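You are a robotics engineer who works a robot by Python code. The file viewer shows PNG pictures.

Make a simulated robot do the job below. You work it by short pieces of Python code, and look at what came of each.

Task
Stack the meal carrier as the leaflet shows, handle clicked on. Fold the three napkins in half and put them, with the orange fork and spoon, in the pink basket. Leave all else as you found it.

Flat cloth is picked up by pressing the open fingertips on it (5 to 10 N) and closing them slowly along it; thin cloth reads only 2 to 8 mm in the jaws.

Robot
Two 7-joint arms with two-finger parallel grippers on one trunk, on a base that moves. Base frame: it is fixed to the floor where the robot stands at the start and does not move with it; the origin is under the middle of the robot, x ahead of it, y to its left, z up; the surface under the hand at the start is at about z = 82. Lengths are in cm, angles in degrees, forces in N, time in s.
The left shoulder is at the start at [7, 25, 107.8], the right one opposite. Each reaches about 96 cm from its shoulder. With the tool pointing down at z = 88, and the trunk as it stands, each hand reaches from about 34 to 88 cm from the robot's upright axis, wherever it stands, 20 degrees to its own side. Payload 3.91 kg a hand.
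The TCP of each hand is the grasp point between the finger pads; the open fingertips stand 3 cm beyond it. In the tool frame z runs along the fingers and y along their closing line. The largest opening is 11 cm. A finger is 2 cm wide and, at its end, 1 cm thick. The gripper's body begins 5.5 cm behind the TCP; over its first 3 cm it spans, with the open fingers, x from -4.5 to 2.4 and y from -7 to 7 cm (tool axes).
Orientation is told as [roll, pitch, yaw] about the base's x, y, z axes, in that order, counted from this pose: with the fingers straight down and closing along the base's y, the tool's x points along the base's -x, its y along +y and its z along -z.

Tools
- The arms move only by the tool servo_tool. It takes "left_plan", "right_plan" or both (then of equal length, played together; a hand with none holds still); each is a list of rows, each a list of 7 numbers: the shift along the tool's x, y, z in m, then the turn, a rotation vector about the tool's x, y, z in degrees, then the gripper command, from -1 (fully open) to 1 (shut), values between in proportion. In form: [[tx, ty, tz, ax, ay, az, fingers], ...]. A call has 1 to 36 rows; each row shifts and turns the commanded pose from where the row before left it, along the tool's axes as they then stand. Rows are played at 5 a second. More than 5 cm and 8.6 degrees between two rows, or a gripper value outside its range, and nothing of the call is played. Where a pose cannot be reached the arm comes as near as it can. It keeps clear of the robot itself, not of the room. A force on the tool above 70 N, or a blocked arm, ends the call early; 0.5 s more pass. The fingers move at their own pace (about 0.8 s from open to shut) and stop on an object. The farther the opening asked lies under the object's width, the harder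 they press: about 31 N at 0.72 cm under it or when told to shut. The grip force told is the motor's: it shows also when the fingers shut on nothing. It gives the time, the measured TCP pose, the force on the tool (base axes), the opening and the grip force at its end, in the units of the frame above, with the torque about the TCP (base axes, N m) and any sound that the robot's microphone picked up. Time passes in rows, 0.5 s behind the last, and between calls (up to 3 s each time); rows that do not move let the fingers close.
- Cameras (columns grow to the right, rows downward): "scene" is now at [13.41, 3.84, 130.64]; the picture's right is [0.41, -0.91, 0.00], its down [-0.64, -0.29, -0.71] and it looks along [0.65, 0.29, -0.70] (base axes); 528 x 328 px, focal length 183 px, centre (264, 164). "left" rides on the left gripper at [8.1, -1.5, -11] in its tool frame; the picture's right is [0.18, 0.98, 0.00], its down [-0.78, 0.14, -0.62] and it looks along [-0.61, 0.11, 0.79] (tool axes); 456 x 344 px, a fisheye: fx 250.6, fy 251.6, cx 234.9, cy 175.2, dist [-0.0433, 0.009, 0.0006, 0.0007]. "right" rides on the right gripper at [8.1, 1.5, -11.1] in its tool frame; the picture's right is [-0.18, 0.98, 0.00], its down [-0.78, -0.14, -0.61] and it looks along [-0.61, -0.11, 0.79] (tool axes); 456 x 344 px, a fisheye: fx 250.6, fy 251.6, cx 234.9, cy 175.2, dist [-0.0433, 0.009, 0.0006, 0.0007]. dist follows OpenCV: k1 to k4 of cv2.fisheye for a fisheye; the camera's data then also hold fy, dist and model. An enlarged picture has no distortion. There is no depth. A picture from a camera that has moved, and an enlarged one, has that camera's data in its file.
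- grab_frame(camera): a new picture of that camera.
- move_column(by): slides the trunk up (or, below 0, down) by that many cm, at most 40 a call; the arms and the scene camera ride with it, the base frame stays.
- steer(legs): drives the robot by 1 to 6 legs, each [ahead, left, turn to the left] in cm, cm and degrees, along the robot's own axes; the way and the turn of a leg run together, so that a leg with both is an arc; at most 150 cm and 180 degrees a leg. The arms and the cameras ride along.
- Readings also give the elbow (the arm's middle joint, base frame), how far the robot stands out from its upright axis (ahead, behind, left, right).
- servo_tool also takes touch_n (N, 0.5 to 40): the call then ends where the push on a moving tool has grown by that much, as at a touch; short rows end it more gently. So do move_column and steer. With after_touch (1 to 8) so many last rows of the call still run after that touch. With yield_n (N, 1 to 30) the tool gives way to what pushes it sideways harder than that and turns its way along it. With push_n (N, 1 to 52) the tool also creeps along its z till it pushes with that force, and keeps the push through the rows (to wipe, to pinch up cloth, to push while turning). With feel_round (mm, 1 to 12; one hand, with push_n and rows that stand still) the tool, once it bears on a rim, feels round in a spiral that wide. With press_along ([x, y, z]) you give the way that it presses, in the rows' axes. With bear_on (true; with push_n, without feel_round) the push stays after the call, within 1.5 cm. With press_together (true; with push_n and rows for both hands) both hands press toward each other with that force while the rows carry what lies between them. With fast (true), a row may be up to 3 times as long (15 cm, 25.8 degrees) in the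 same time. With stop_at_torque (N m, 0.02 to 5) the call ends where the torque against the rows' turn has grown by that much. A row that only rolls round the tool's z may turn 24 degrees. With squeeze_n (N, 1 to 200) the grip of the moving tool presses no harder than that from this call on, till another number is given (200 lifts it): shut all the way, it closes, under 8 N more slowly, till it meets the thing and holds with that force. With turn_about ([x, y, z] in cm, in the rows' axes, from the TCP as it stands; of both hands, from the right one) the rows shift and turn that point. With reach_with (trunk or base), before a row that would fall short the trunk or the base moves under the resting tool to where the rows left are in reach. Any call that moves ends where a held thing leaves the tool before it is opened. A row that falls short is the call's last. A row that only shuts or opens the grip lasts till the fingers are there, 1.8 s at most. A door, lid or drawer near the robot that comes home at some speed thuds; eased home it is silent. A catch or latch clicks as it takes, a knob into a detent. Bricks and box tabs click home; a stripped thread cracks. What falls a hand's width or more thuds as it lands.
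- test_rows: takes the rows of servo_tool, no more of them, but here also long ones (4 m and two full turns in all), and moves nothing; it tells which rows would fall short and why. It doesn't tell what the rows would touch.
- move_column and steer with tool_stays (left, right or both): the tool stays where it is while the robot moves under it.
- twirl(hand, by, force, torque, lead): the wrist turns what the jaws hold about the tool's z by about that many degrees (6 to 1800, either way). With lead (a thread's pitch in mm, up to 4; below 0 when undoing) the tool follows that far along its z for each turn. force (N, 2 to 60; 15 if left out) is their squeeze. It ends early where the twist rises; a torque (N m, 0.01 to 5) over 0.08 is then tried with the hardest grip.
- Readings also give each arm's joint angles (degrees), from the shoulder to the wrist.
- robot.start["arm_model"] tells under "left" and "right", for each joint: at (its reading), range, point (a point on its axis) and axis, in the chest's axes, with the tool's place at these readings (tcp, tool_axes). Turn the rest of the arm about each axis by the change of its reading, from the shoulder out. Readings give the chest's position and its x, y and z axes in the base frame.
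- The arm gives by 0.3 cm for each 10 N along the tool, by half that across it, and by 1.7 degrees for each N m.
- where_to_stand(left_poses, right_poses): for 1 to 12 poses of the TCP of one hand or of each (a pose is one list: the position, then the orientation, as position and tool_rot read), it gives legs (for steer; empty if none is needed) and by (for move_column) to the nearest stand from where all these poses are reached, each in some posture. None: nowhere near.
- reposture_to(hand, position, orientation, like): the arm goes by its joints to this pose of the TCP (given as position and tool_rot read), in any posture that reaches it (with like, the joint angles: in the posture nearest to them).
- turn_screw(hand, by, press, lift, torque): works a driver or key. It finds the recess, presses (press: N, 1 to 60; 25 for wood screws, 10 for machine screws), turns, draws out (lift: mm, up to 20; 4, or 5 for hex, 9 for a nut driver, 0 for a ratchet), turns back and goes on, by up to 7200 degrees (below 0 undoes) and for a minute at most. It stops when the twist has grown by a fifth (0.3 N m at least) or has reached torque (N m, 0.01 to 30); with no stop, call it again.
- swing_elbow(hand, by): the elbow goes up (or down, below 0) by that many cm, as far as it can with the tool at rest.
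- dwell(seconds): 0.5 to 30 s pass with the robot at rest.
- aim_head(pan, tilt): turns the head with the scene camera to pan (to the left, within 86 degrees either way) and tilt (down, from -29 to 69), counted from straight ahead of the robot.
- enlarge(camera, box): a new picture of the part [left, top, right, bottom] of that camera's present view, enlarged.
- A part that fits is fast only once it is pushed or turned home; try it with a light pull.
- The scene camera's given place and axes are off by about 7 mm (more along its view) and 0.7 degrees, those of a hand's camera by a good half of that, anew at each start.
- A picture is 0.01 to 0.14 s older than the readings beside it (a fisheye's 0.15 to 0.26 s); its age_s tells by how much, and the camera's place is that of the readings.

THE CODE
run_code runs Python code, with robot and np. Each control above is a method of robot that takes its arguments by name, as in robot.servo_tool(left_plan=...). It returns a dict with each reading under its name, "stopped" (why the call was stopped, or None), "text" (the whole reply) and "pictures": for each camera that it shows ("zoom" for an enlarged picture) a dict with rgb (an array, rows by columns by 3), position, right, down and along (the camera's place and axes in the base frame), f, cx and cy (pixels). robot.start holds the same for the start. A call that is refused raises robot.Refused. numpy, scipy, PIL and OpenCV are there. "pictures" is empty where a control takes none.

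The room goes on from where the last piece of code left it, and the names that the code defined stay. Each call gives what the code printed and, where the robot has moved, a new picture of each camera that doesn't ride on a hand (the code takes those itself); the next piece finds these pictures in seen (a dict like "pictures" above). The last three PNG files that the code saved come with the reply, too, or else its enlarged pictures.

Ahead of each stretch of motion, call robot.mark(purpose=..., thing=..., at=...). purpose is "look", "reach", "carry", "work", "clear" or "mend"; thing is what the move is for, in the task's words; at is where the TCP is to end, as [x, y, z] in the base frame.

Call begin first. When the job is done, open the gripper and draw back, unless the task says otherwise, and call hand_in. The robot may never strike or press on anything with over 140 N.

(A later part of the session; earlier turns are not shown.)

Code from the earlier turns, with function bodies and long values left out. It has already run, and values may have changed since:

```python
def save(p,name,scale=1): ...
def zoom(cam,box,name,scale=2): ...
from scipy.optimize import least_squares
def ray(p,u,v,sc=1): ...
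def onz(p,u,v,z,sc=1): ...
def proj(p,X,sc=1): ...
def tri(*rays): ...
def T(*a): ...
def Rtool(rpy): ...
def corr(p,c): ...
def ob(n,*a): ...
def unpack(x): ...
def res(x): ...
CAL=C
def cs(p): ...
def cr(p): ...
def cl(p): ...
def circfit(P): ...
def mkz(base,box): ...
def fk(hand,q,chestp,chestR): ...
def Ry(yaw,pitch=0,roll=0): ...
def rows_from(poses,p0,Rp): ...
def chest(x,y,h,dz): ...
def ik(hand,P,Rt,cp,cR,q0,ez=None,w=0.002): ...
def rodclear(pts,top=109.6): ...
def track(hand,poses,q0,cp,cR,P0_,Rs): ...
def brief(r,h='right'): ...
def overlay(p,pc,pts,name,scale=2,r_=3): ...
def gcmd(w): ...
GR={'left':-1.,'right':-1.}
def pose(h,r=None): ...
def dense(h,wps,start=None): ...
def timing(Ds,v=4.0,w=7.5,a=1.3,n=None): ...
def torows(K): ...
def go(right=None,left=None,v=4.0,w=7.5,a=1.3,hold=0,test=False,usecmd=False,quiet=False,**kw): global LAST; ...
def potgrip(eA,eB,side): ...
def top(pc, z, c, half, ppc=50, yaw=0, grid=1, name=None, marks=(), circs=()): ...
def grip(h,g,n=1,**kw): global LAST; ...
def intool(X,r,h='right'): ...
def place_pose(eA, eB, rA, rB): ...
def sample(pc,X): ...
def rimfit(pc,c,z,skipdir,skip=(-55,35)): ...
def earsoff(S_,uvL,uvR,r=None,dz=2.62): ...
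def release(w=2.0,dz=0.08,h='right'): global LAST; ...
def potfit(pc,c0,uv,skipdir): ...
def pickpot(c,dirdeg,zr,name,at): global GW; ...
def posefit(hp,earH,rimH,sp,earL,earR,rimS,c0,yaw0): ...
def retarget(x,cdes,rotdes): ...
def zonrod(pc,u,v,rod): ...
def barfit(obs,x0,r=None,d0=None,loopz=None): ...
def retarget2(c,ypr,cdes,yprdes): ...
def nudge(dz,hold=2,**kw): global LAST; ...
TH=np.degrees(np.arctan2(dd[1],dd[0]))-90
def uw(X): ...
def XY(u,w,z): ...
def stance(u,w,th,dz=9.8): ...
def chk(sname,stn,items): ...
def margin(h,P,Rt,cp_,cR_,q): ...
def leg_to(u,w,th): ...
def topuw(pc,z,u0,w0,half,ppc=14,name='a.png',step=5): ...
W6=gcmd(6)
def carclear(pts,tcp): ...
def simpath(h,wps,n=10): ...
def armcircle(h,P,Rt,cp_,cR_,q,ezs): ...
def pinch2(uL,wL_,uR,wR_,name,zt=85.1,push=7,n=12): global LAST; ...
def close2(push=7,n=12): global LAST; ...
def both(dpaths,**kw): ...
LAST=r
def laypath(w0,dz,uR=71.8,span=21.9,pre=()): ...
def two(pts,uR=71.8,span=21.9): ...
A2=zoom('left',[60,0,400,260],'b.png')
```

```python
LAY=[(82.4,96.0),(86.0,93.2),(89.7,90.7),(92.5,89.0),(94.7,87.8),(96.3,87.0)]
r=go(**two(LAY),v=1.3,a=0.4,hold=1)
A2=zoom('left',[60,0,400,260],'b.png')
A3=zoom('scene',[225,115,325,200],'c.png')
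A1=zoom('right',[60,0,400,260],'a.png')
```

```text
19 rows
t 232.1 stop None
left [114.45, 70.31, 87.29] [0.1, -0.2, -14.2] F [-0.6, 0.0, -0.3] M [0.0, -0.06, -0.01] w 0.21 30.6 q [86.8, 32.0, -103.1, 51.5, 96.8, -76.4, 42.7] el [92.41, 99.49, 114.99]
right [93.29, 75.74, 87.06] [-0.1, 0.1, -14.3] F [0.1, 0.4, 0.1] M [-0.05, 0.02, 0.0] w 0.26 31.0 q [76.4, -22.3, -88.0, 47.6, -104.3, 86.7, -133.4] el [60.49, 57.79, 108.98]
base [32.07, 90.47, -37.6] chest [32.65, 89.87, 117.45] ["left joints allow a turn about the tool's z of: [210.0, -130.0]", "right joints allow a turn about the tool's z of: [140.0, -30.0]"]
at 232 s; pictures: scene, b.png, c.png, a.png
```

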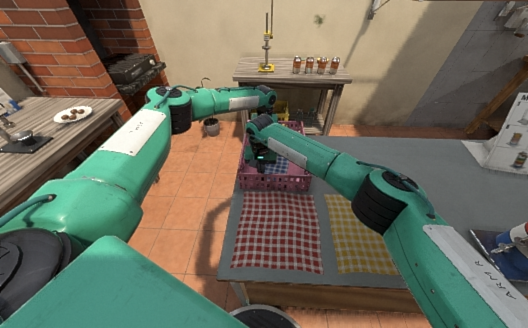

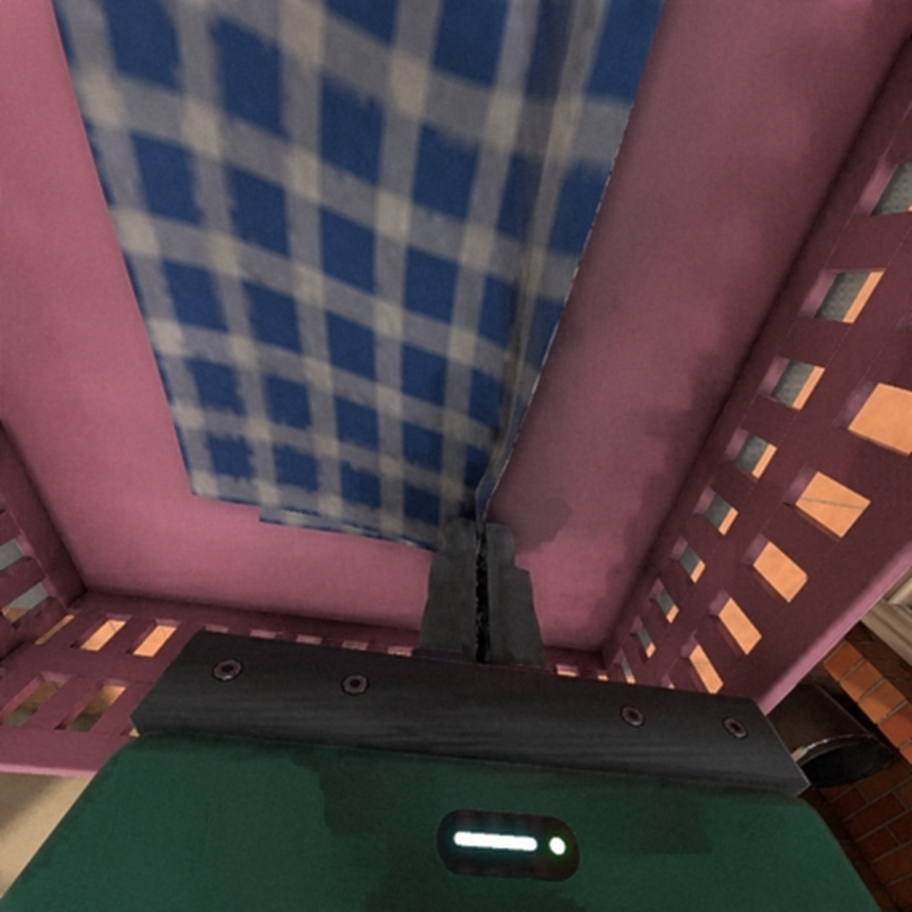

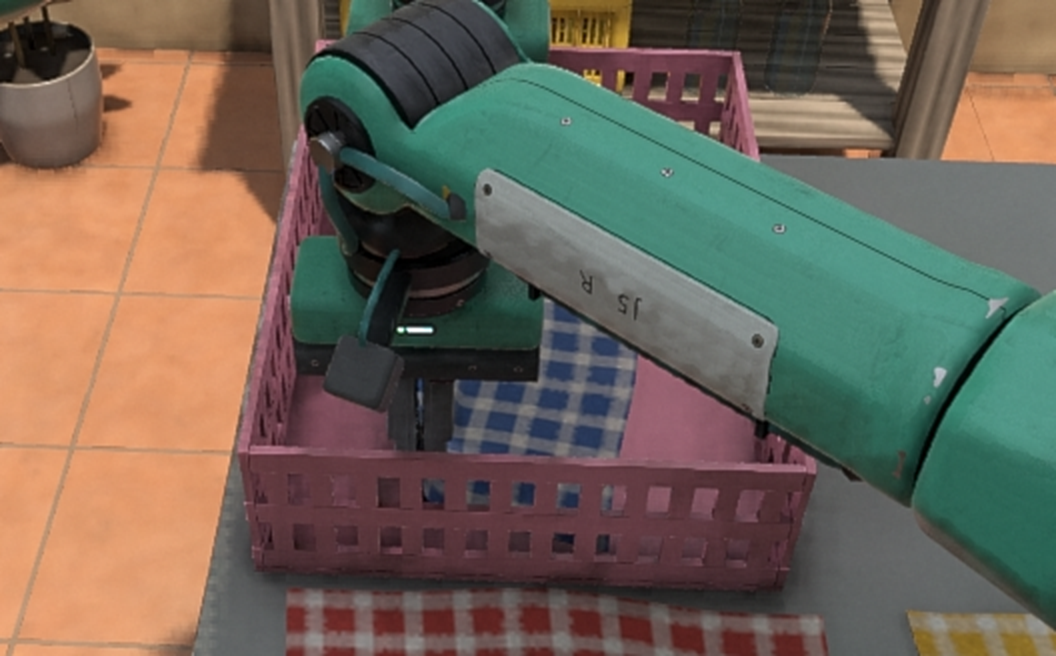

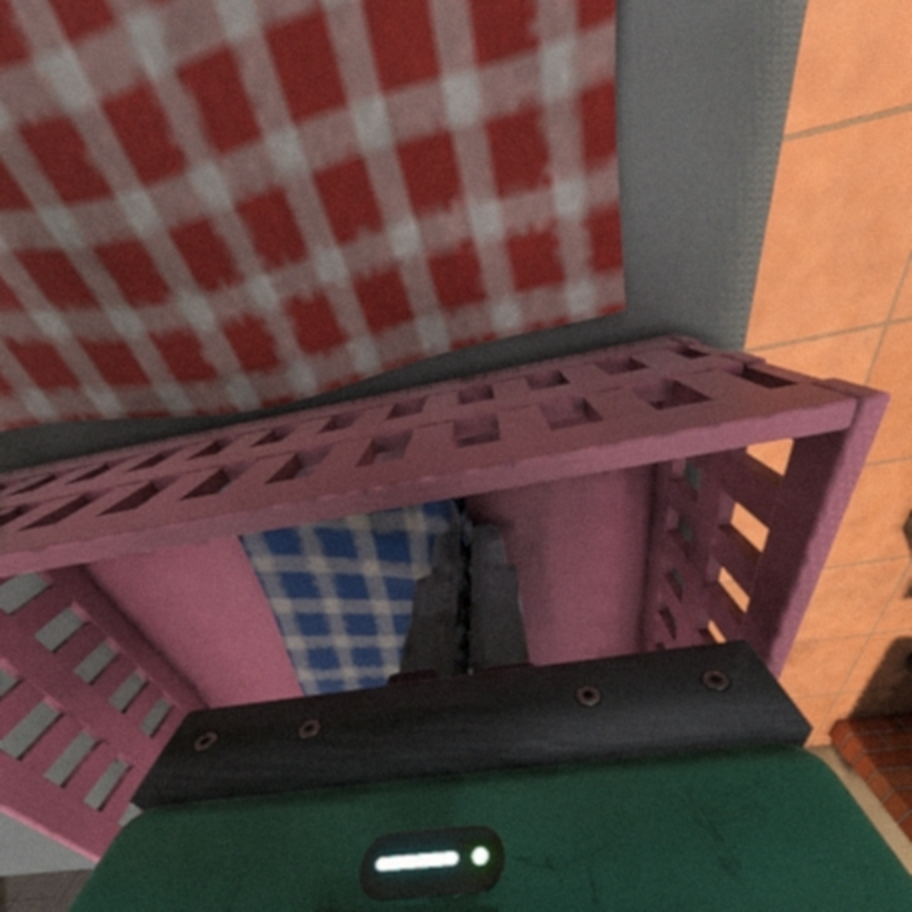

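```python
print([uw(onz(cl(A2),u,v,82.7,2)) for u,v in((192,492),(260,518))])
robot.mark(purpose='clear',thing='blue napkin',at=list(XY(71.8,96,97)))
def letgo2(w=4.5):
    global LAST
    g=gcmd(w);rows=[[0,0,0,0,0,0,g]]*3
    LAST=robot.servo_tool(left_plan=rows,right_plan=rows);GR['left']=GR['right']=g;brief(LAST,'both')
letgo2()
A2=zoom('left',[60,0,400,260],'a.png')
r=go(left=[(XY(93.6,96.3,93),TH),(XY(92.5,96,99),TH,W6)],right=[(XY(71.8,96.2,93),TH),(XY(70.7,95.6,99),TH,W6)],v=3,a=0.8)
A4=zoom('left',[60,0,400,260],'b.png')
A1=zoom('right',[60,0,400,260],'c.png')
```

```text
[array([94.14, 85.28, 82.7 ]), array([94.87, 87.73, 82.7 ])]
t 233.3 stop None
left [114.48, 70.35, 87.26] [0.0, 0.0, -14.2] F [-0.3, -0.1, -0.2] M [0.01, -0.04, -0.01] w 4.51 0.1 q [86.7, 32.0, -103.0, 51.3, 96.9, -76.5, 42.5] el [92.41, 99.49, 114.99]
right [93.29, 75.74, 87.1] [-0.1, 0.2, -14.3] F [0.0, 0.0, 0.2] M [0.01, 0.0, 0.0] w 4.54 0.0 q [76.4, -22.4, -88.0, 47.5, -104.2, 86.8, -133.5] el [60.5, 57.89, 109.01]
base [32.07, 90.47, -37.6] chest [32.65, 89.88, 117.45] ["left joints allow a turn about the tool's z of: [210.0, -130.0]", "right joints allow a turn about the tool's z of: [140.0, -30.0]"]
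8 rows
t 235.5 stop None
left [113.32, 70.3, 99.06] [-0.2, 0.0, -14.2] F [-0.4, 0.0, -0.2] M [0.0, -0.04, -0.02] w 5.89 0.1 q [96.0, 34.9, -101.2, 58.0, 98.2, -85.8, 46.0] el [92.69, 101.59, 120.79]
right [91.98, 75.22, 98.97] [0.3, -0.1, -14.2] F [0.0, 0.5, 0.2] M [-0.06, 0.0, 0.0] w 5.86 0.0 q [84.8, -18.8, -80.7, 56.6, -100.4, 95.9, -129.2] el [60.6, 54.9, 114.49]
base [32.07, 90.47, -37.6] chest [32.65, 89.89, 117.54] ["left joints allow a turn about the tool's z of: [210.0, -130.0]", "right joints allow a turn about the tool's z of: [300.0, -40.0]"]
at 235 s; pictures: scene, a.png, b.png, c.png
```

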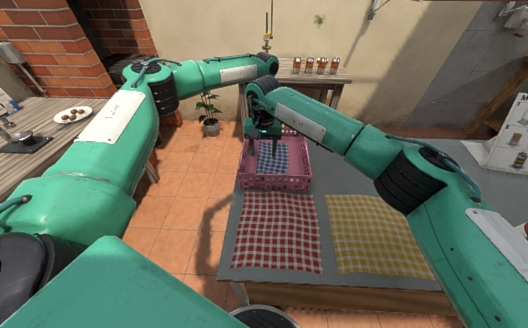

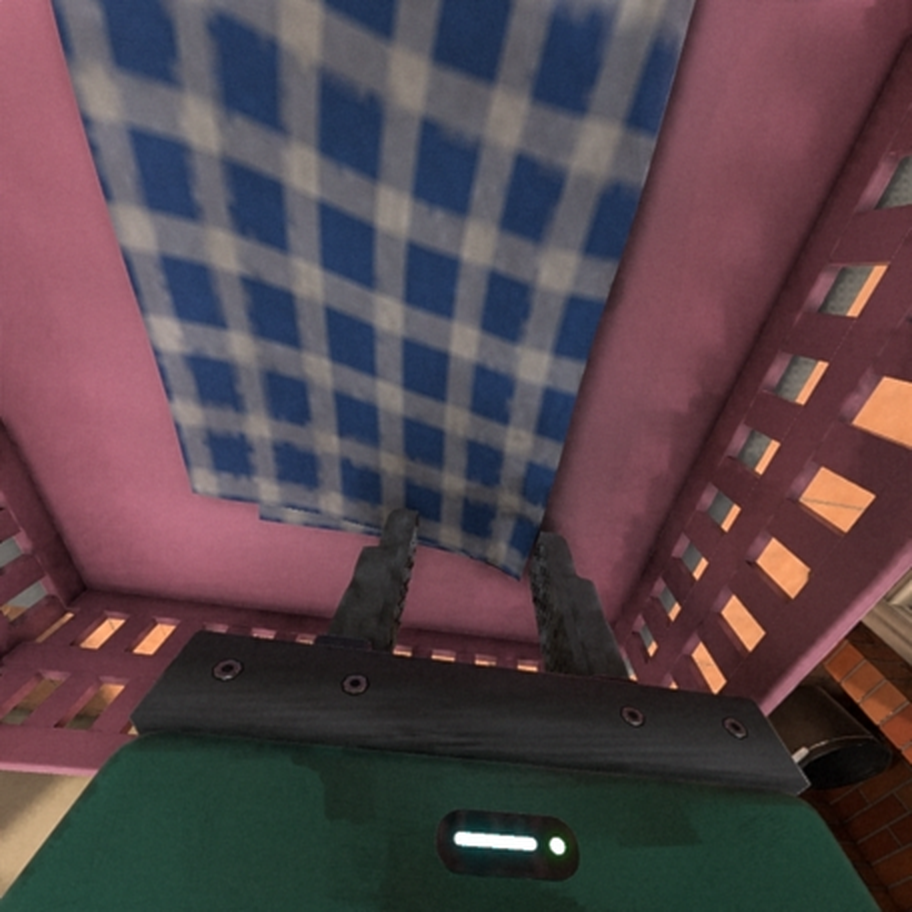

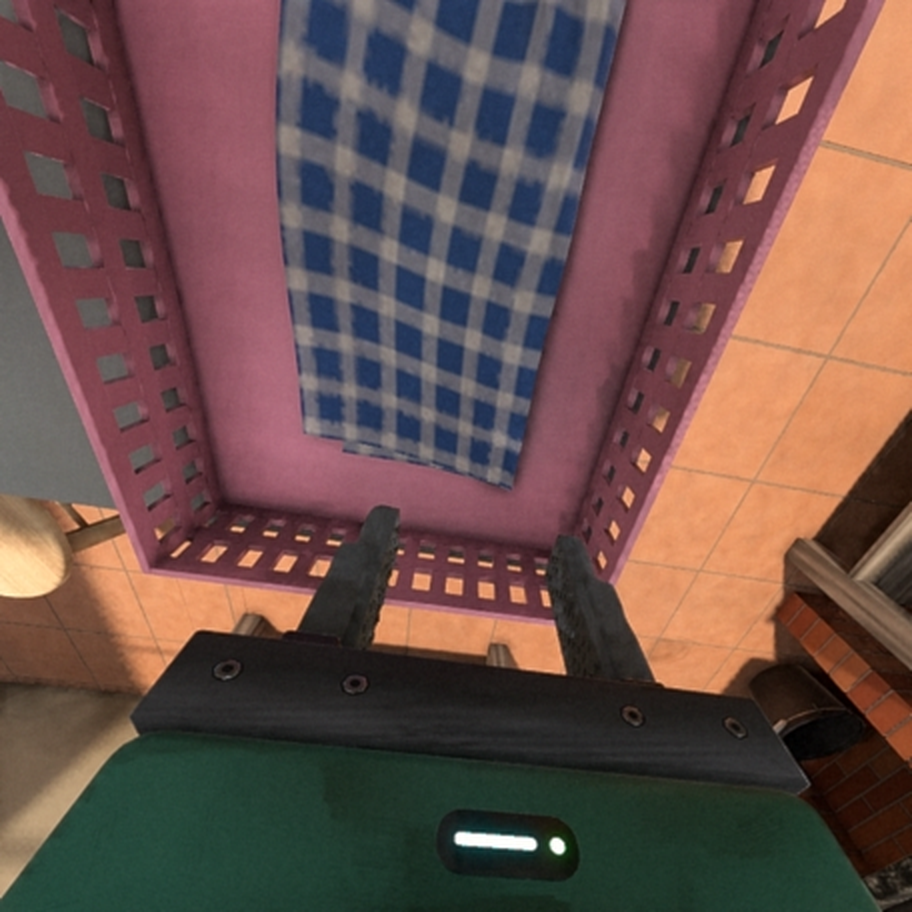

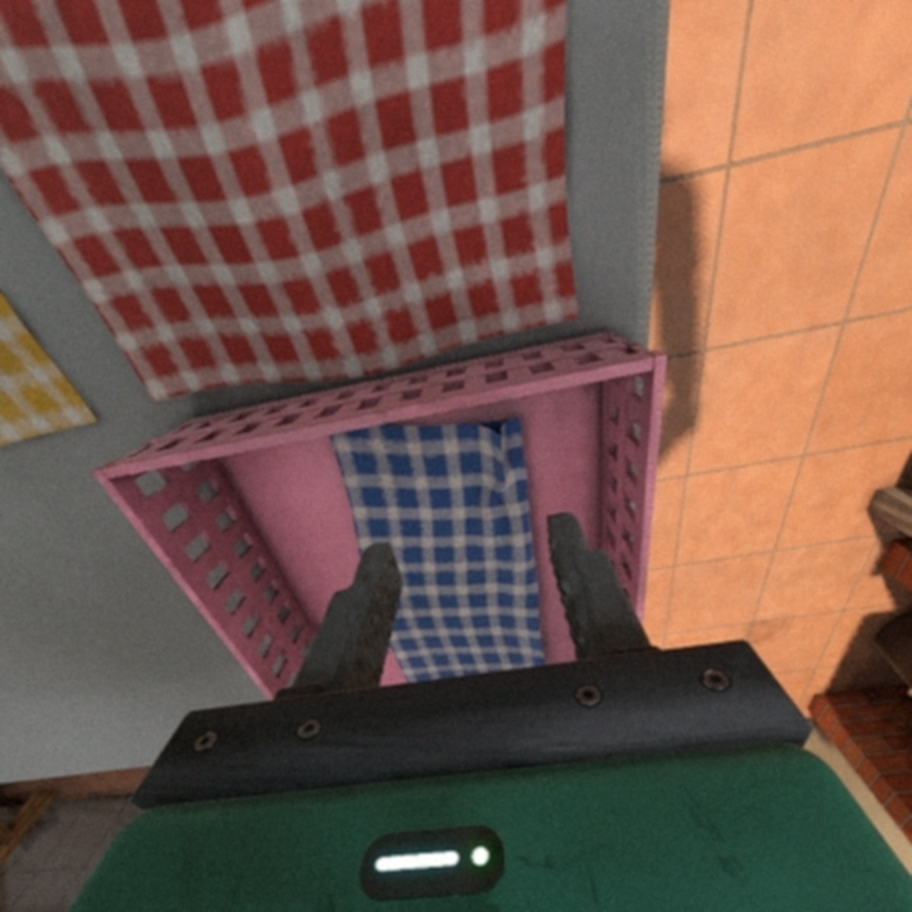

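```python
print('far',[uw(onz(cl(A4),u,v,82.7,2)) for u,v in((303,432),(342,451),(513,490),(279,100),(625,0))])
A5=zoom('right',[160,90,280,180],'a.png')
print('near',[uw(onz(cr(A1),u,v,82.5,2)) for u,v in((331,436),(521,420))])
print('red far',[uw(onz(cr(A1),u,v,81.9,2)) for u,v in((157,400),(370,372),(577,318))])
N3=zoom('scene',[215,180,450,290],'b.png')
f=topuw(cs(N3),81.8,53,75,(18,34),15,'c.png')
```

```text
far [array([93.99, 85.39, 82.7 ]), array([94.8 , 87.79, 82.7 ]), array([95.56, 99.38, 82.7 ]), array([80.05, 85.58, 82.7 ]), array([75.1 , 99.29, 82.7 ])]
near [array([68.69, 86.86, 82.5 ]), array([69.94, 98.82, 82.5 ])]
red far [array([64.86, 77.01, 81.9 ]), array([65.78, 90.35, 81.9 ]), array([ 65.34, 102.54,  81.9 ])]
at 235 s; pictures: a.png, b.png, c.png
```

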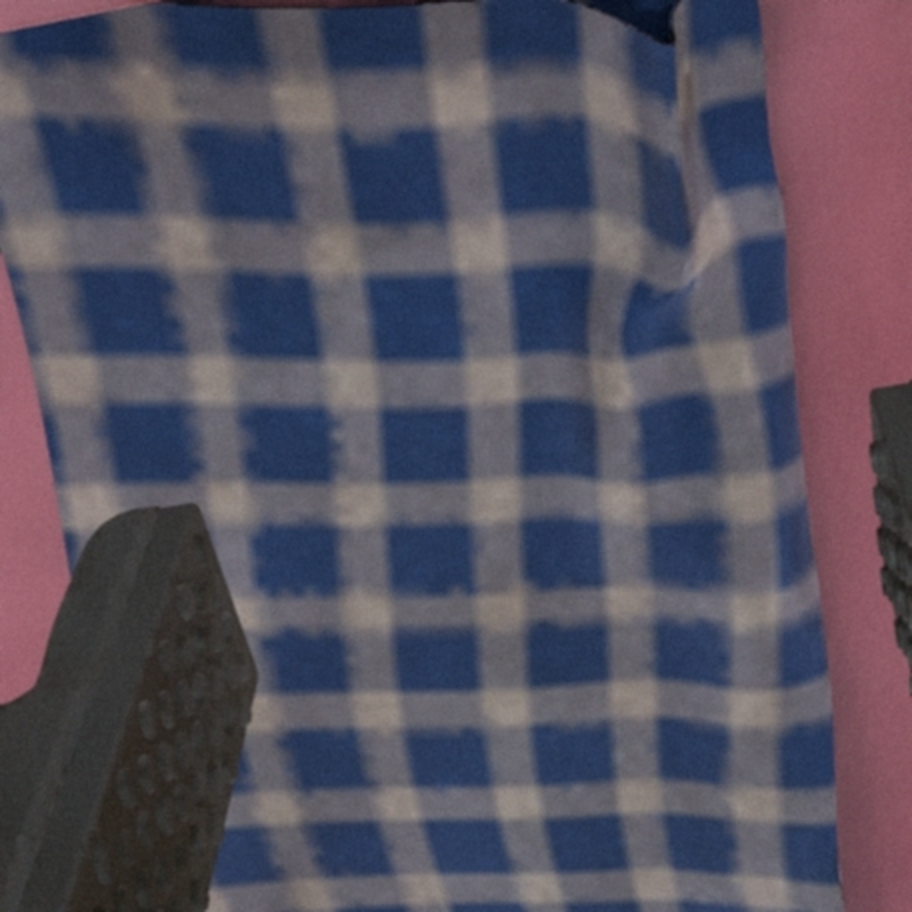

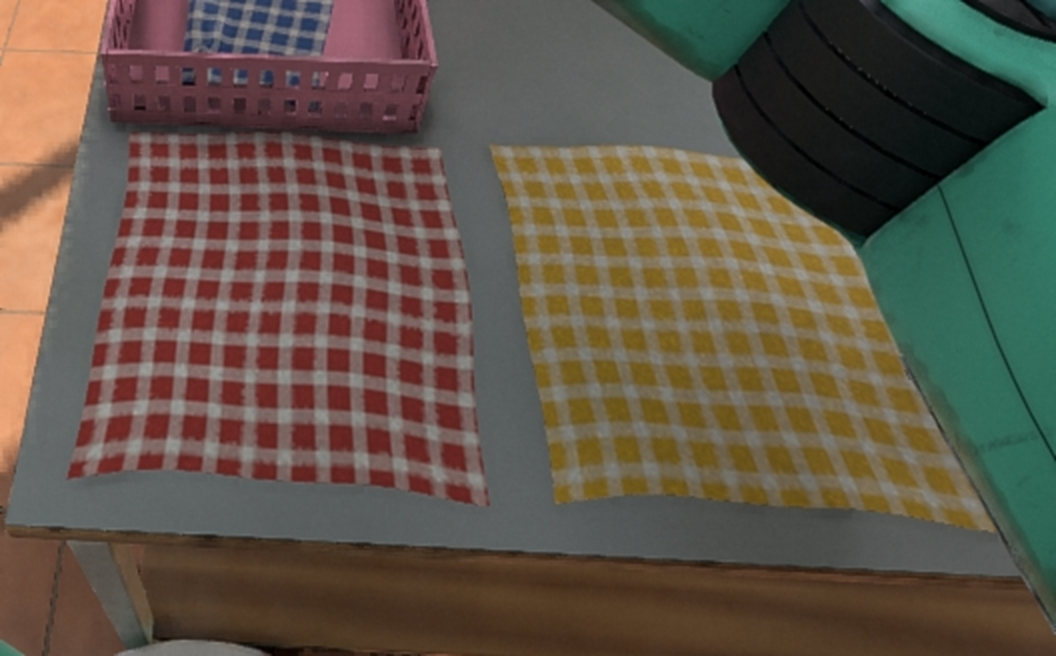

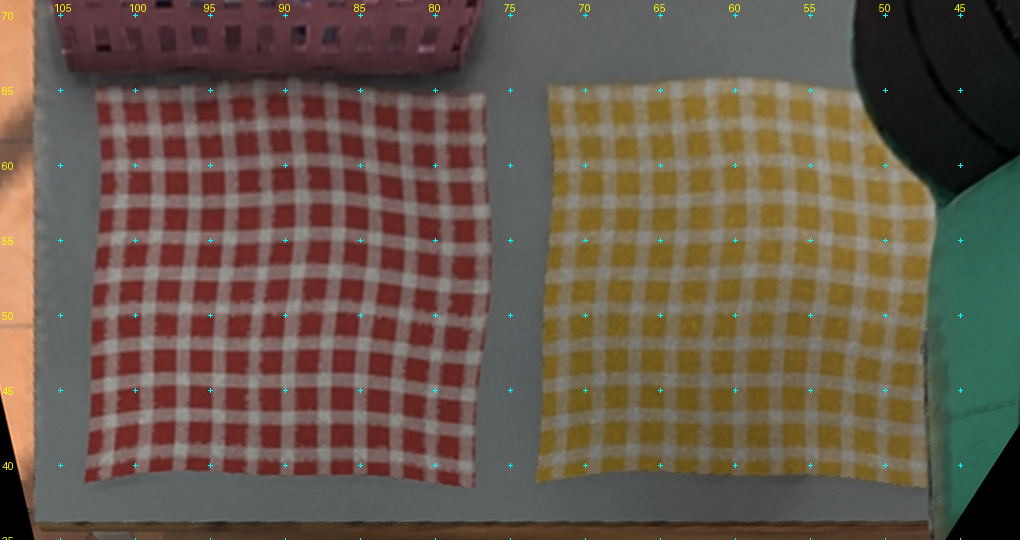

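```python
def tiptool(pc,u,v,h,r=None,zt=3):
    p,e=pose(h,r);Rt=Rtool(e);o,d=ray(pc,u,v,2);o=Rt.T@(o-p);d=Rt.T@d;return o+d*(zt-o[2])/d[2]
print('left inner tip corners',tiptool(cl(A4),398,508,'left'),tiptool(cl(A4),556,538,'left'),LAST['left_grip_width'])
print('left raw',tiptool(A4,398,508,'left'),tiptool(A4,556,538,'left'))
print('right inner tip corners',tiptool(cr(A1),391,545,'right'),tiptool(cr(A1),549,516,'right'),LAST['right_grip_width'])
for nm,pc,h,pts in(('L',cl(A4),'left',((228,669),(354,684),(632,716),(735,728))),('R',cr(A1),'right',((206,741),(309,729),(588,695),(715,680)))):
    print(nm,[tiptool(pc,u,v,h,zt=-6.13) for u,v in pts])
robot.mark(purpose='reach',thing='red napkin',at=list(XY(41.6,89.8,85.1)))
wL=[(XY(78,93,100),TH),(XY(63,89.3,97),TH),(XY(62.0,89.0,89.5),TH)]
wR=[(XY(56,93,100),TH),(XY(42.6,90,97),TH),(XY(41.6,89.8,89.5),TH)]
go(left=wL,right=wR,test=True)
```

```text
left inner tip corners [ 0.96 -2.85  3.  ] [0.69 3.2  3.  ] 5.89
left raw [ 1.09 -3.2   3.  ] [0.93 2.87 3.  ]
right inner tip corners [ 0.8  -2.93  3.  ] [0.91 3.07 3.  ] 5.86
L [array([ 2.05, -4.51, -6.13]), array([ 1.99, -2.4 , -6.13]), array([ 1.88,  2.86, -6.13]), array([ 1.83,  5.06, -6.13])]
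R [array([ 2.15, -4.65, -6.13]), array([ 2.15, -2.55, -6.13]), array([ 2.18,  2.56, -6.13]), array([ 2.17,  4.65, -6.13])]
13 rows every row is in reach
at 235 s; pictures: scene
```

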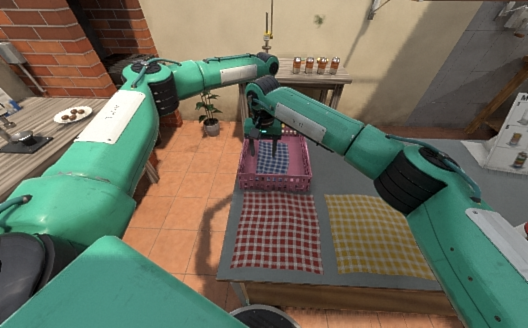

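```python
p,e=pose('left');Rt=Rtool(e)
KP=[((2.2,-4.63,-6.13),(228,669)),((2.2,-2.54,-6.13),(354,684)),((2.2,2.54,-6.13),(632,716)),((2.2,4.63,-6.13),(735,728)),((.87,-2.97,3),(398,508)),((.87,2.97,3),(556,538))]
s=least_squares(lambda c:np.r_[np.concatenate([(proj(corr(A4,c),p+Rt@np.array(X),2)[0]-uv)/2 for X,uv in KP]),c[:3]/.3,c[3:]/.35],np.zeros(6));print(s.x,s.fun.round(1));CAL['left']=s.x
r=go(left=wL,right=wR)
print(uw(pose('left')[0]),uw(pose('right')[0]))
A1=zoom('right',[60,0,400,260],'a.png')
A2=zoom('left',[40,0,420,260],'b.png')
```

```text
[ 0.02 -0.04  0.26 -0.34  0.25 -0.03] [-0.7 -0.1  0.2 -0.2  0.1 -0.2 -0.3 -0.3  1.   1.8  0.5 -0.3  0.1 -0.1  0.9 -1.   0.7 -0.1]
13 rows
t 239.2 stop None
left [81.94, 71.0, 89.48] [0.3, 0.1, -14.3] F [-0.5, -0.3, -0.1] M [0.03, -0.07, -0.02] w 5.89 0.0 q [93.8, 39.5, -108.4, 113.5, 86.2, -74.5, 97.7] el [92.89, 104.81, 118.9]
right [62.49, 76.74, 89.52] [0.0, 0.0, -14.2] F [-0.4, 0.4, 0.4] M [-0.05, -0.05, 0.0] w 5.86 0.2 q [75.6, 4.6, -93.8, 119.7, -105.1, 92.9, -88.4] el [52.11, 41.3, 107.29]
base [32.07, 90.47, -37.6] chest [32.5, 89.84, 117.35] ["left joints allow a turn about the tool's z of: [270.0, -70.0]", "right joints allow a turn about the tool's z of: [270.0, -80.0]"]
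[61.95 88.98 89.48] [41.69 89.76 89.52]
at 239 s; pictures: scene, a.png, b.png
```

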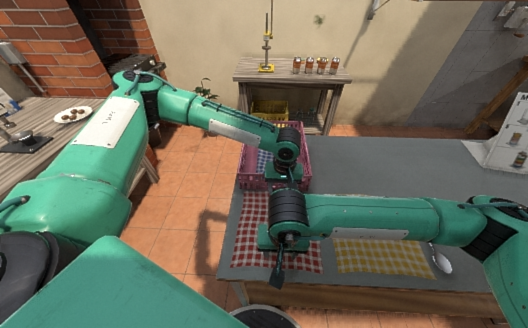

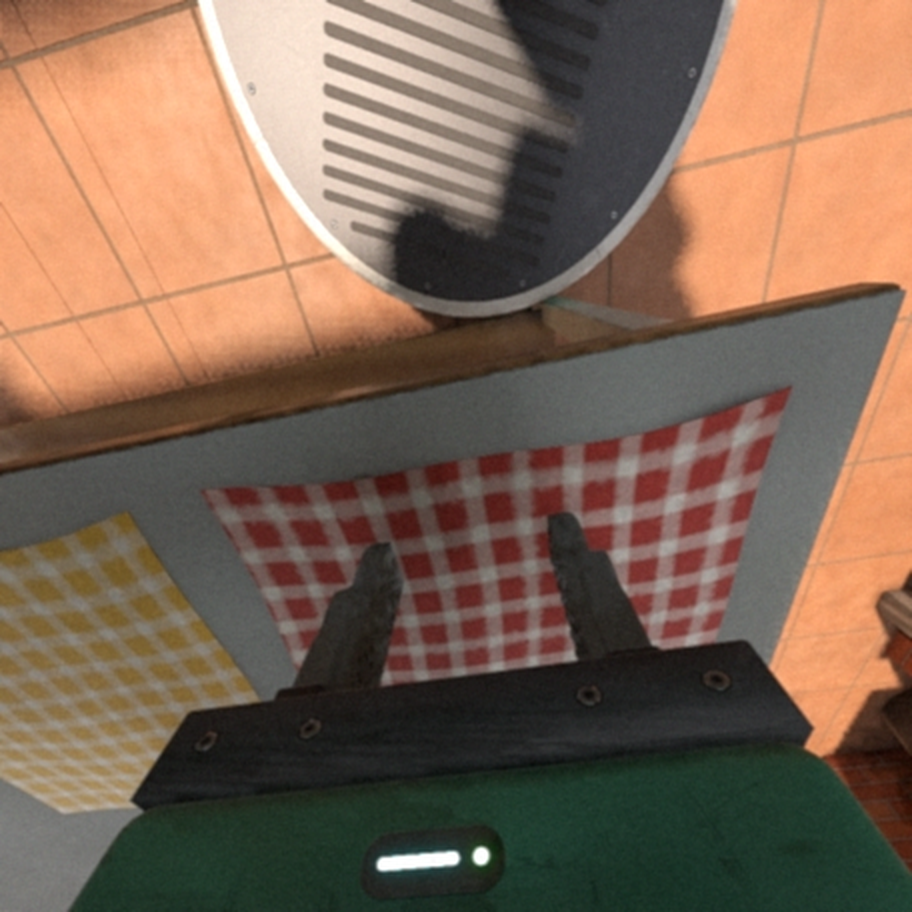

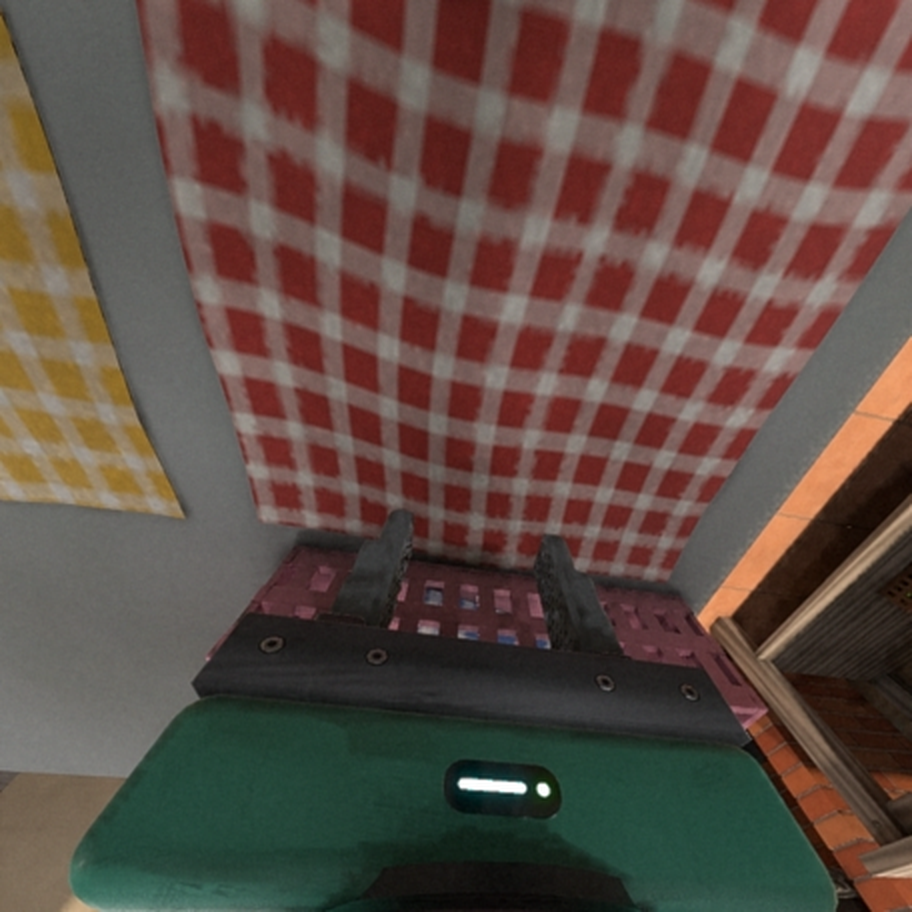

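```python
for z_ in(81.8,82.1):
    print('near',[uw(onz(cr(A1),u,v,z_,2))[:2] for u,v in((202,490),(490,455),(792,386))])
    print('far',[uw(onz(cl(A2),u,v,z_,2))[:2] for u,v in((259,520),(475,560),(669,579))])
```

```text
near [array([38.93, 77.5 ]), array([39.77, 90.96]), array([ 39.26, 103.38])]
far [array([65.45, 76.51]), array([65.98, 89.63]), array([ 65.18, 102.9 ])]
near [array([38.84, 77.73]), array([39.67, 90.97]), array([ 39.16, 103.18])]
far [array([65.26, 76.68]), array([65.79, 89.59]), array([ 64.99, 102.65])]
at 239 s; pictures: none, as the robot has not moved
```

```python
def pinchboth(uL,wL_,uR,wR_,name,zL=85.65,zR=85.35,push=6.5):
    global LAST
    r=go(left=[(XY(uL,wL_,zL),TH)],right=[(XY(uR,wR_,zR),TH)],a=1.0,touch_n=5)
    robot.mark(purpose='work',thing=name,at=list(XY(uR,wR_,85.1)))
    g0=GR['left'];rows=[[0,0,0,0,0,0,g0]]*6
    LAST=robot.servo_tool(left_plan=rows,right_plan=rows,push_n=push);brief(LAST,'both')
    if min(LAST['left_wrist_force'][2],LAST['right_wrist_force'][2])<4: print('not pressing');return False
    close2(push,8);return True
ok=pinchboth(62.1,89.1,41.9,89.9,'red napkin')
print(uw(pose('left')[0]),uw(pose('right')[0]))
A1=zoom('right',[60,0,400,260],'a.png')
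A2=zoom('left',[40,0,420,260],'b.png')
```

```text
5 rows
t 241.5 stop None
left [82.07, 71.05, 85.66] [-0.2, 0.2, -14.3] F [-0.7, 0.1, -0.2] M [-0.01, -0.1, -0.01] w 5.89 0.1 q [89.9, 39.2, -109.6, 111.9, 82.3, -71.6, 97.5] el [92.99, 104.62, 116.69]
right [62.66, 76.86, 85.36] [0.0, 0.0, -14.3] F [0.1, 0.1, 0.4] M [-0.02, 0.03, 0.0] w 5.86 0.0 q [72.8, 4.7, -97.9, 117.4, -109.8, 89.9, -89.6] el [51.58, 41.59, 105.3]
base [32.07, 90.47, -37.6] chest [32.49, 89.85, 117.35] ["left joints allow a turn about the tool's z of: [270.0, -70.0]", "right joints allow a turn about the tool's z of: [270.0, -80.0]"]
t 242.9 stop None
left [82.12, 71.11, 85.35] [-0.2, -0.2, -14.2] F [0.7, 0.7, 7.3] M [0.04, -0.14, -0.02] w 5.9 0.2 q [89.6, 39.1, -109.8, 111.8, 81.5, -71.4, 97.9] el [92.89, 104.48, 116.5]
right [62.72, 76.89, 85.06] [0.0, 0.0, -14.3] F [0.2, 1.1, 5.7] M [0.02, 0.09, 0.0] w 5.86 0.1 q [72.6, 4.7, -98.2, 117.0, -110.0, 89.6, -89.9] el [51.51, 41.59, 105.08]
base [32.08, 90.47, -37.6] chest [32.4, 89.91, 117.38] ["left joints allow a turn about the tool's z of: [270.0, -70.0]", "right joints allow a turn about the tool's z of: [270.0, -80.0]"]
t 248.3 stop None
left [82.01, 71.04, 85.35] [-0.1, -0.2, -14.2] F [-2.1, 1.1, 6.5] M [-0.01, -0.07, -0.03] w 0.22 27.8 q [89.5, 39.0, -109.6, 111.8, 81.6, -71.7, 97.9] el [92.89, 104.39, 116.41]
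right [62.71, 76.84, 85.07] [-0.1, -0.1, -14.3] F [2.1, -1.7, 4.4] M [-0.04, -0.03, 0.03] w 0.21 31.1 q [72.7, 4.7, -98.3, 117.1, -110.1, 89.6, -89.8] el [51.61, 41.59, 105.21]
base [32.07, 90.47, -37.6] chest [32.4, 89.87, 117.38] ["left joints allow a turn about the tool's z of: [270.0, -70.0]", "right joints allow a turn about the tool's z of: [270.0, -80.0]"]
[62.01 89.04 85.35] [41.87 89.91 85.07]
at 249 s; pictures: scene, a.png, b.png
```

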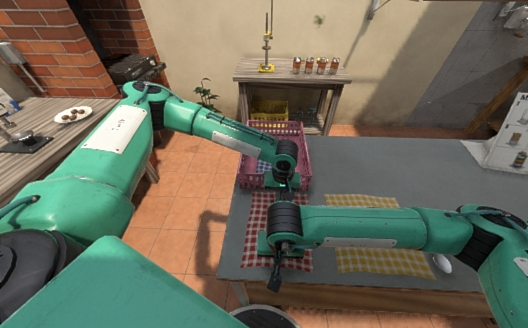

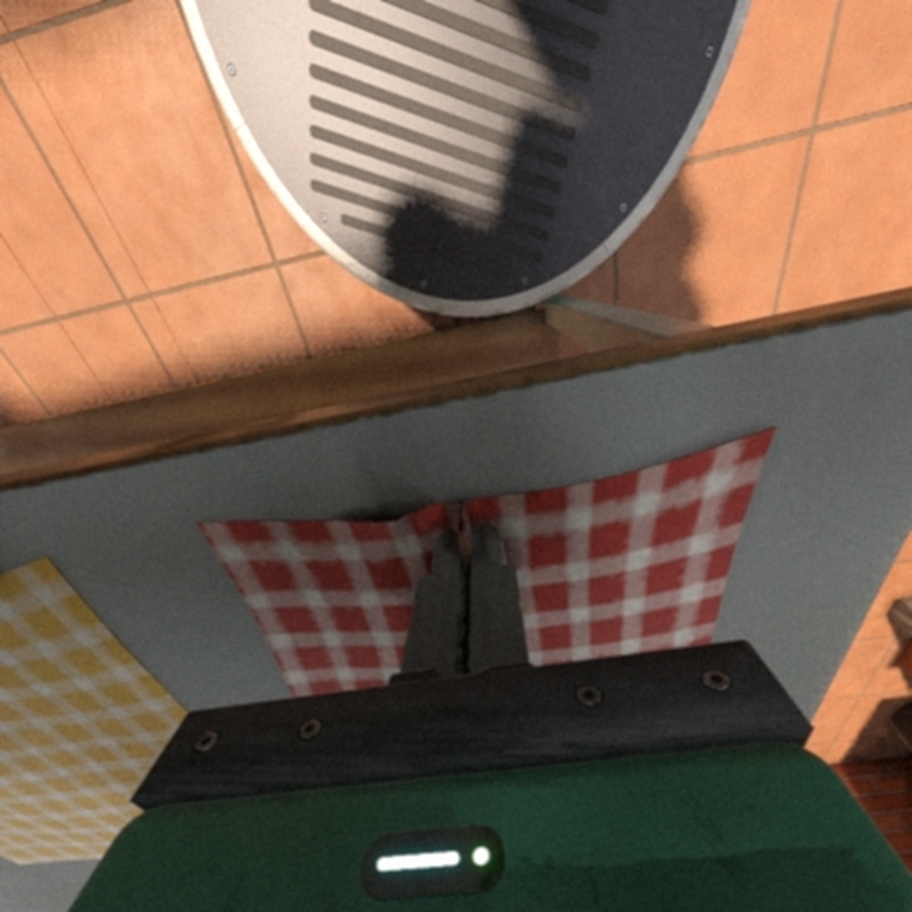

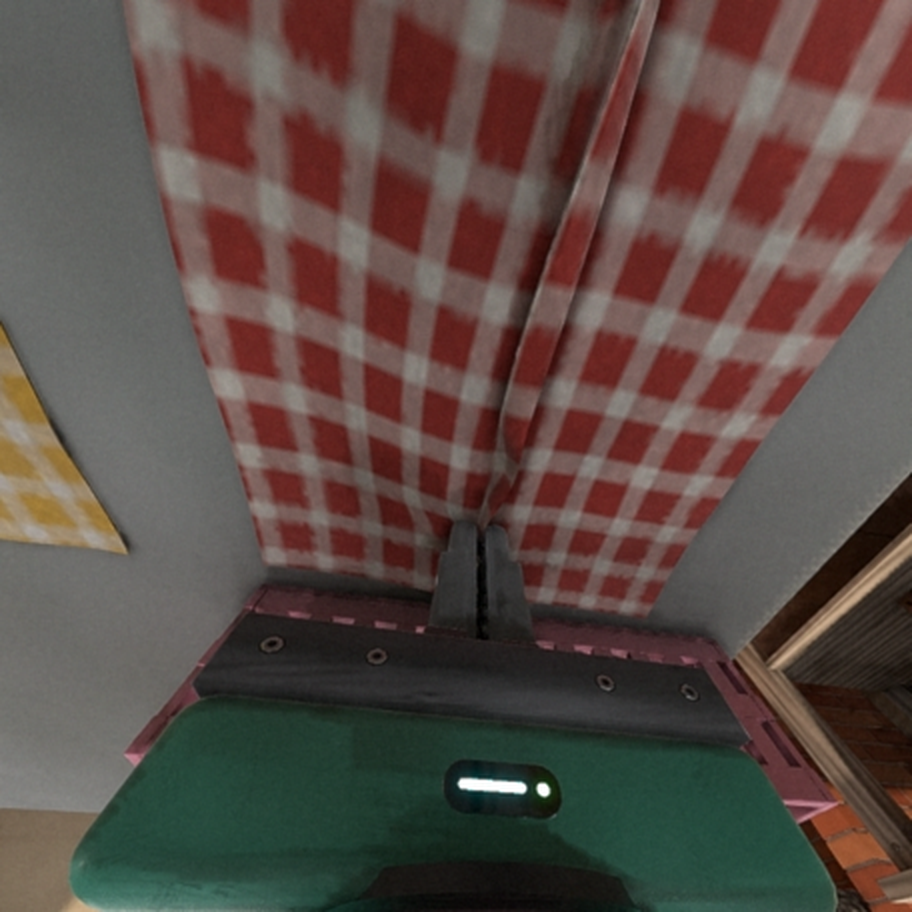

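```python
print('corners',[uw(onz(cr(A1),u,v,82,2))[:2] for u,v in((197,522),(776,427))],[uw(onz(cl(A2),u,v,82.2,2))[:2] for u,v in((265,564),(648,616))])
robot.mark(purpose='carry',thing='red napkin',at=list(XY(71.6,96,87.6)))
r=go(left=[(XY(61.9,89.0,92.3),TH),(XY(62.0,88.5,107.8),TH)],right=[(XY(41.9,89.7,92),TH),(XY(42.1,88.7,107.5),TH)],v=2.5,a=0.4,hold=2)
A1=zoom('right',[100,0,360,220],'a.png')
A2=zoom('left',[40,0,420,260],'b.png')
```

```text
corners [array([38.89, 80.23]), array([ 39.21, 100.31])] [array([65.28, 78.95]), array([65.1 , 99.32])]
17 rows
t 253.1 stop None
left [82.01, 70.54, 107.47] [0.0, 0.0, -14.2] F [-1.3, 0.1, -0.2] M [0.0, -0.06, -0.02] w 0.22 27.4 q [107.9, 40.6, -97.4, 112.9, 103.9, -88.8, 94.9] el [91.81, 106.3, 127.0]
right [62.64, 75.59, 107.23] [0.2, 0.1, -14.2] F [0.6, -0.1, 0.1] M [-0.01, -0.03, 0.0] w 0.21 31.3 q [95.9, 5.4, -79.8, 120.0, -79.6, 96.1, -88.0] el [52.47, 40.2, 122.01]
base [32.07, 90.47, -37.6] chest [32.49, 89.87, 117.49] ["left joints allow a turn about the tool's z of: [270.0, -80.0]", "right joints allow a turn about the tool's z of: [320.0, -80.0]"]
at 253 s; pictures: scene, a.png, b.png
```

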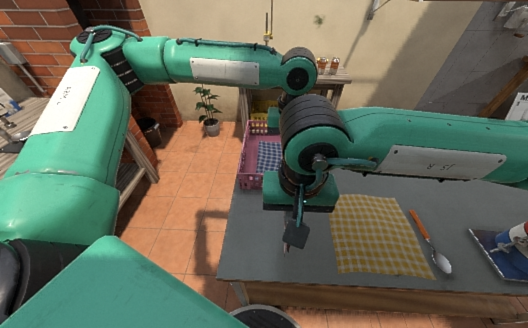

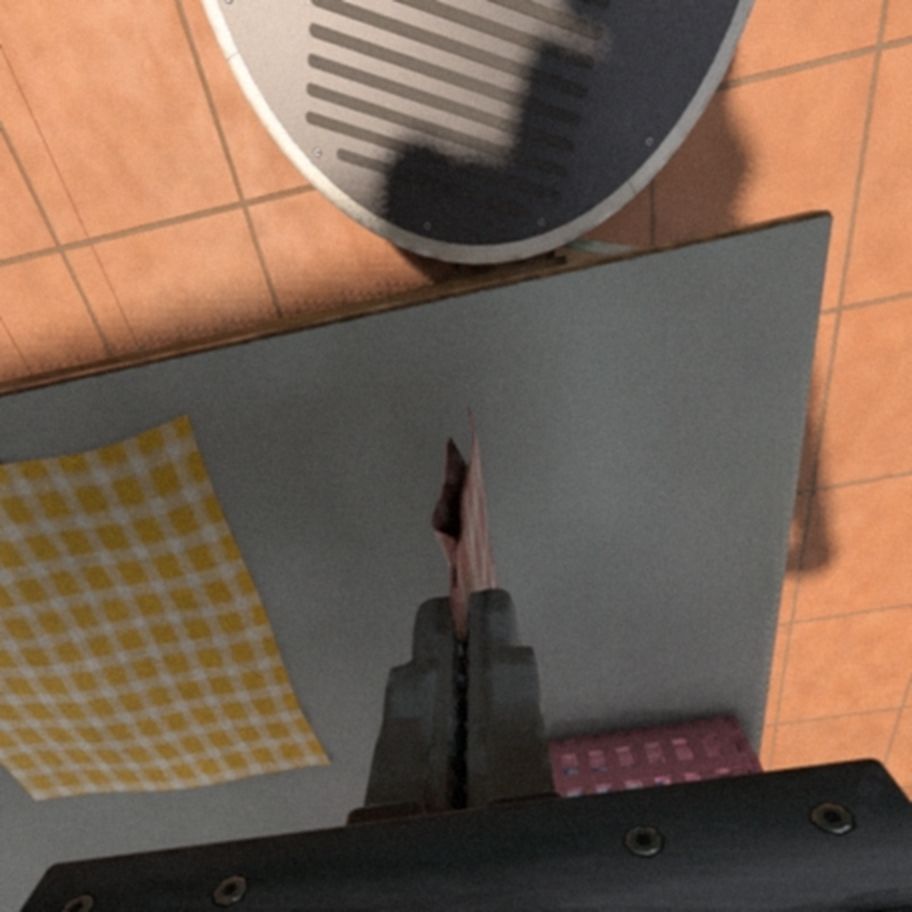

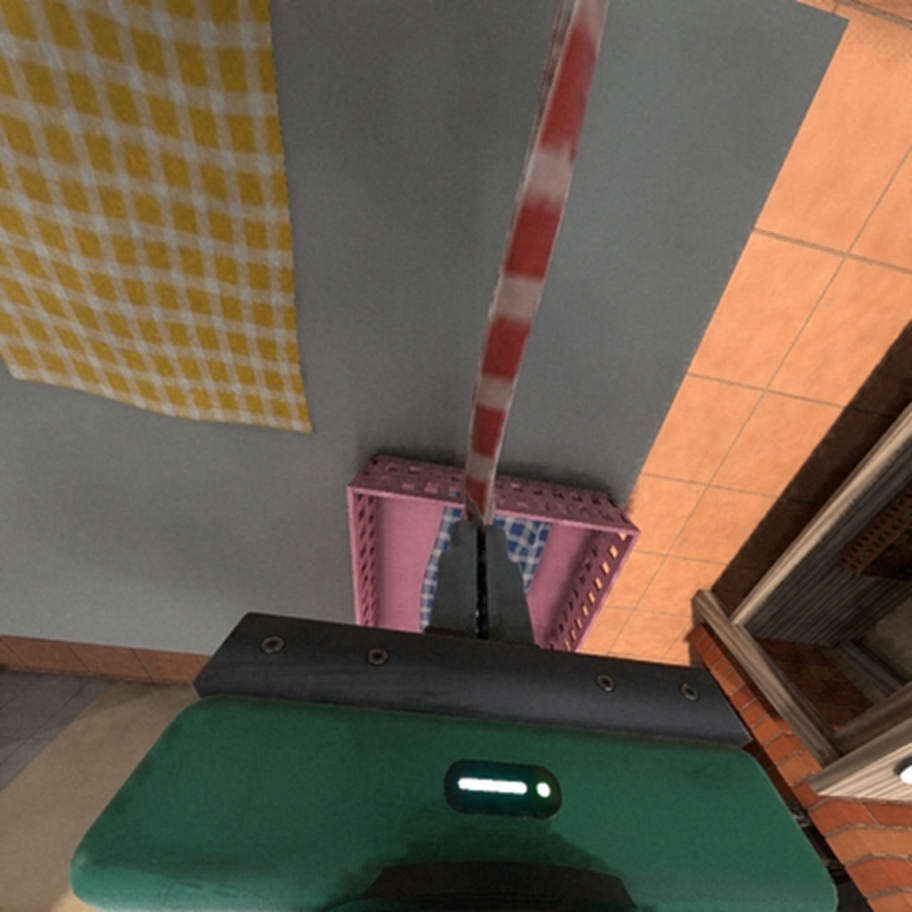

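```python
sp_=19.8
def pp(pts,sp_): return dict(left=[(XY(u+sp_,w,z+.3),TH) for u,w,z in pts],right=[(XY(u,w,z),TH) for u,w,z in pts])
r=go(**pp([(62,84.5,107.5),(70.9,82.3,106.8),(71.6,81.6,102),(71.6,81.4,98.6)],sp_),v=3,a=0.6,hold=1)
A1=zoom('right',[60,0,400,260],'a.png')
LAY2=[(82.7,96.4),(86.2,93.7),(89.8,91.3),(92.6,89.6),(94.7,88.4),(96.2,87.6)]
if r and not r['stopped']:
    r=go(**pp([(71.6,w,z) for w,z in LAY2],sp_),v=1.3,a=0.4,hold=1)
    A2=zoom('left',[60,0,400,260],'b.png')
    A3=zoom('scene',[225,115,325,200],'c.png')
```

```text
19 rows
t 258.1 stop None
left [108.63, 56.43, 98.9] [0.0, 0.2, -14.2] F [-0.9, 0.5, -0.2] M [-0.07, -0.08, -0.02] w 0.22 27.1 q [93.4, 15.5, -98.3, 40.2, 97.7, -87.6, 48.0] el [89.11, 88.5, 119.59]
right [89.4, 61.29, 98.55] [-0.3, 0.2, -14.2] F [0.2, 0.0, 0.2] M [-0.01, -0.02, 0.01] w 0.21 31.0 q [89.2, -2.6, -88.0, 65.9, -91.9, 91.7, -135.2] el [56.09, 44.61, 116.99]
base [32.07, 90.47, -37.6] chest [32.6, 89.75, 117.46] ["left joints allow a turn about the tool's z of: [210.0, -120.0]", "right joints allow a turn about the tool's z of: [310.0, -30.0]"]
19 rows
t 262.6 stop None
left [112.25, 70.75, 87.87] [0.0, 0.0, -14.2] F [-0.4, 0.0, 0.1] M [-0.01, -0.05, -0.02] w 0.22 28.2 q [86.9, 35.0, -102.0, 58.9, 94.8, -76.8, 47.3] el [92.69, 101.58, 115.51]
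right [93.06, 75.63, 87.58] [0.1, -0.1, -14.2] F [0.2, 0.3, 0.2] M [-0.04, 0.01, 0.01] w 0.21 31.5 q [80.0, -21.6, -94.2, 49.0, -97.0, 83.3, -132.3] el [60.8, 57.09, 111.29]
base [32.07, 90.47, -37.6] chest [32.63, 89.88, 117.76] ["left joints allow a turn about the tool's z of: [210.0, -120.0]", "right joints allow a turn about the tool's z of: [300.0, -30.0]"]
at 263 s; pictures: scene, a.png, b.png, c.png
```

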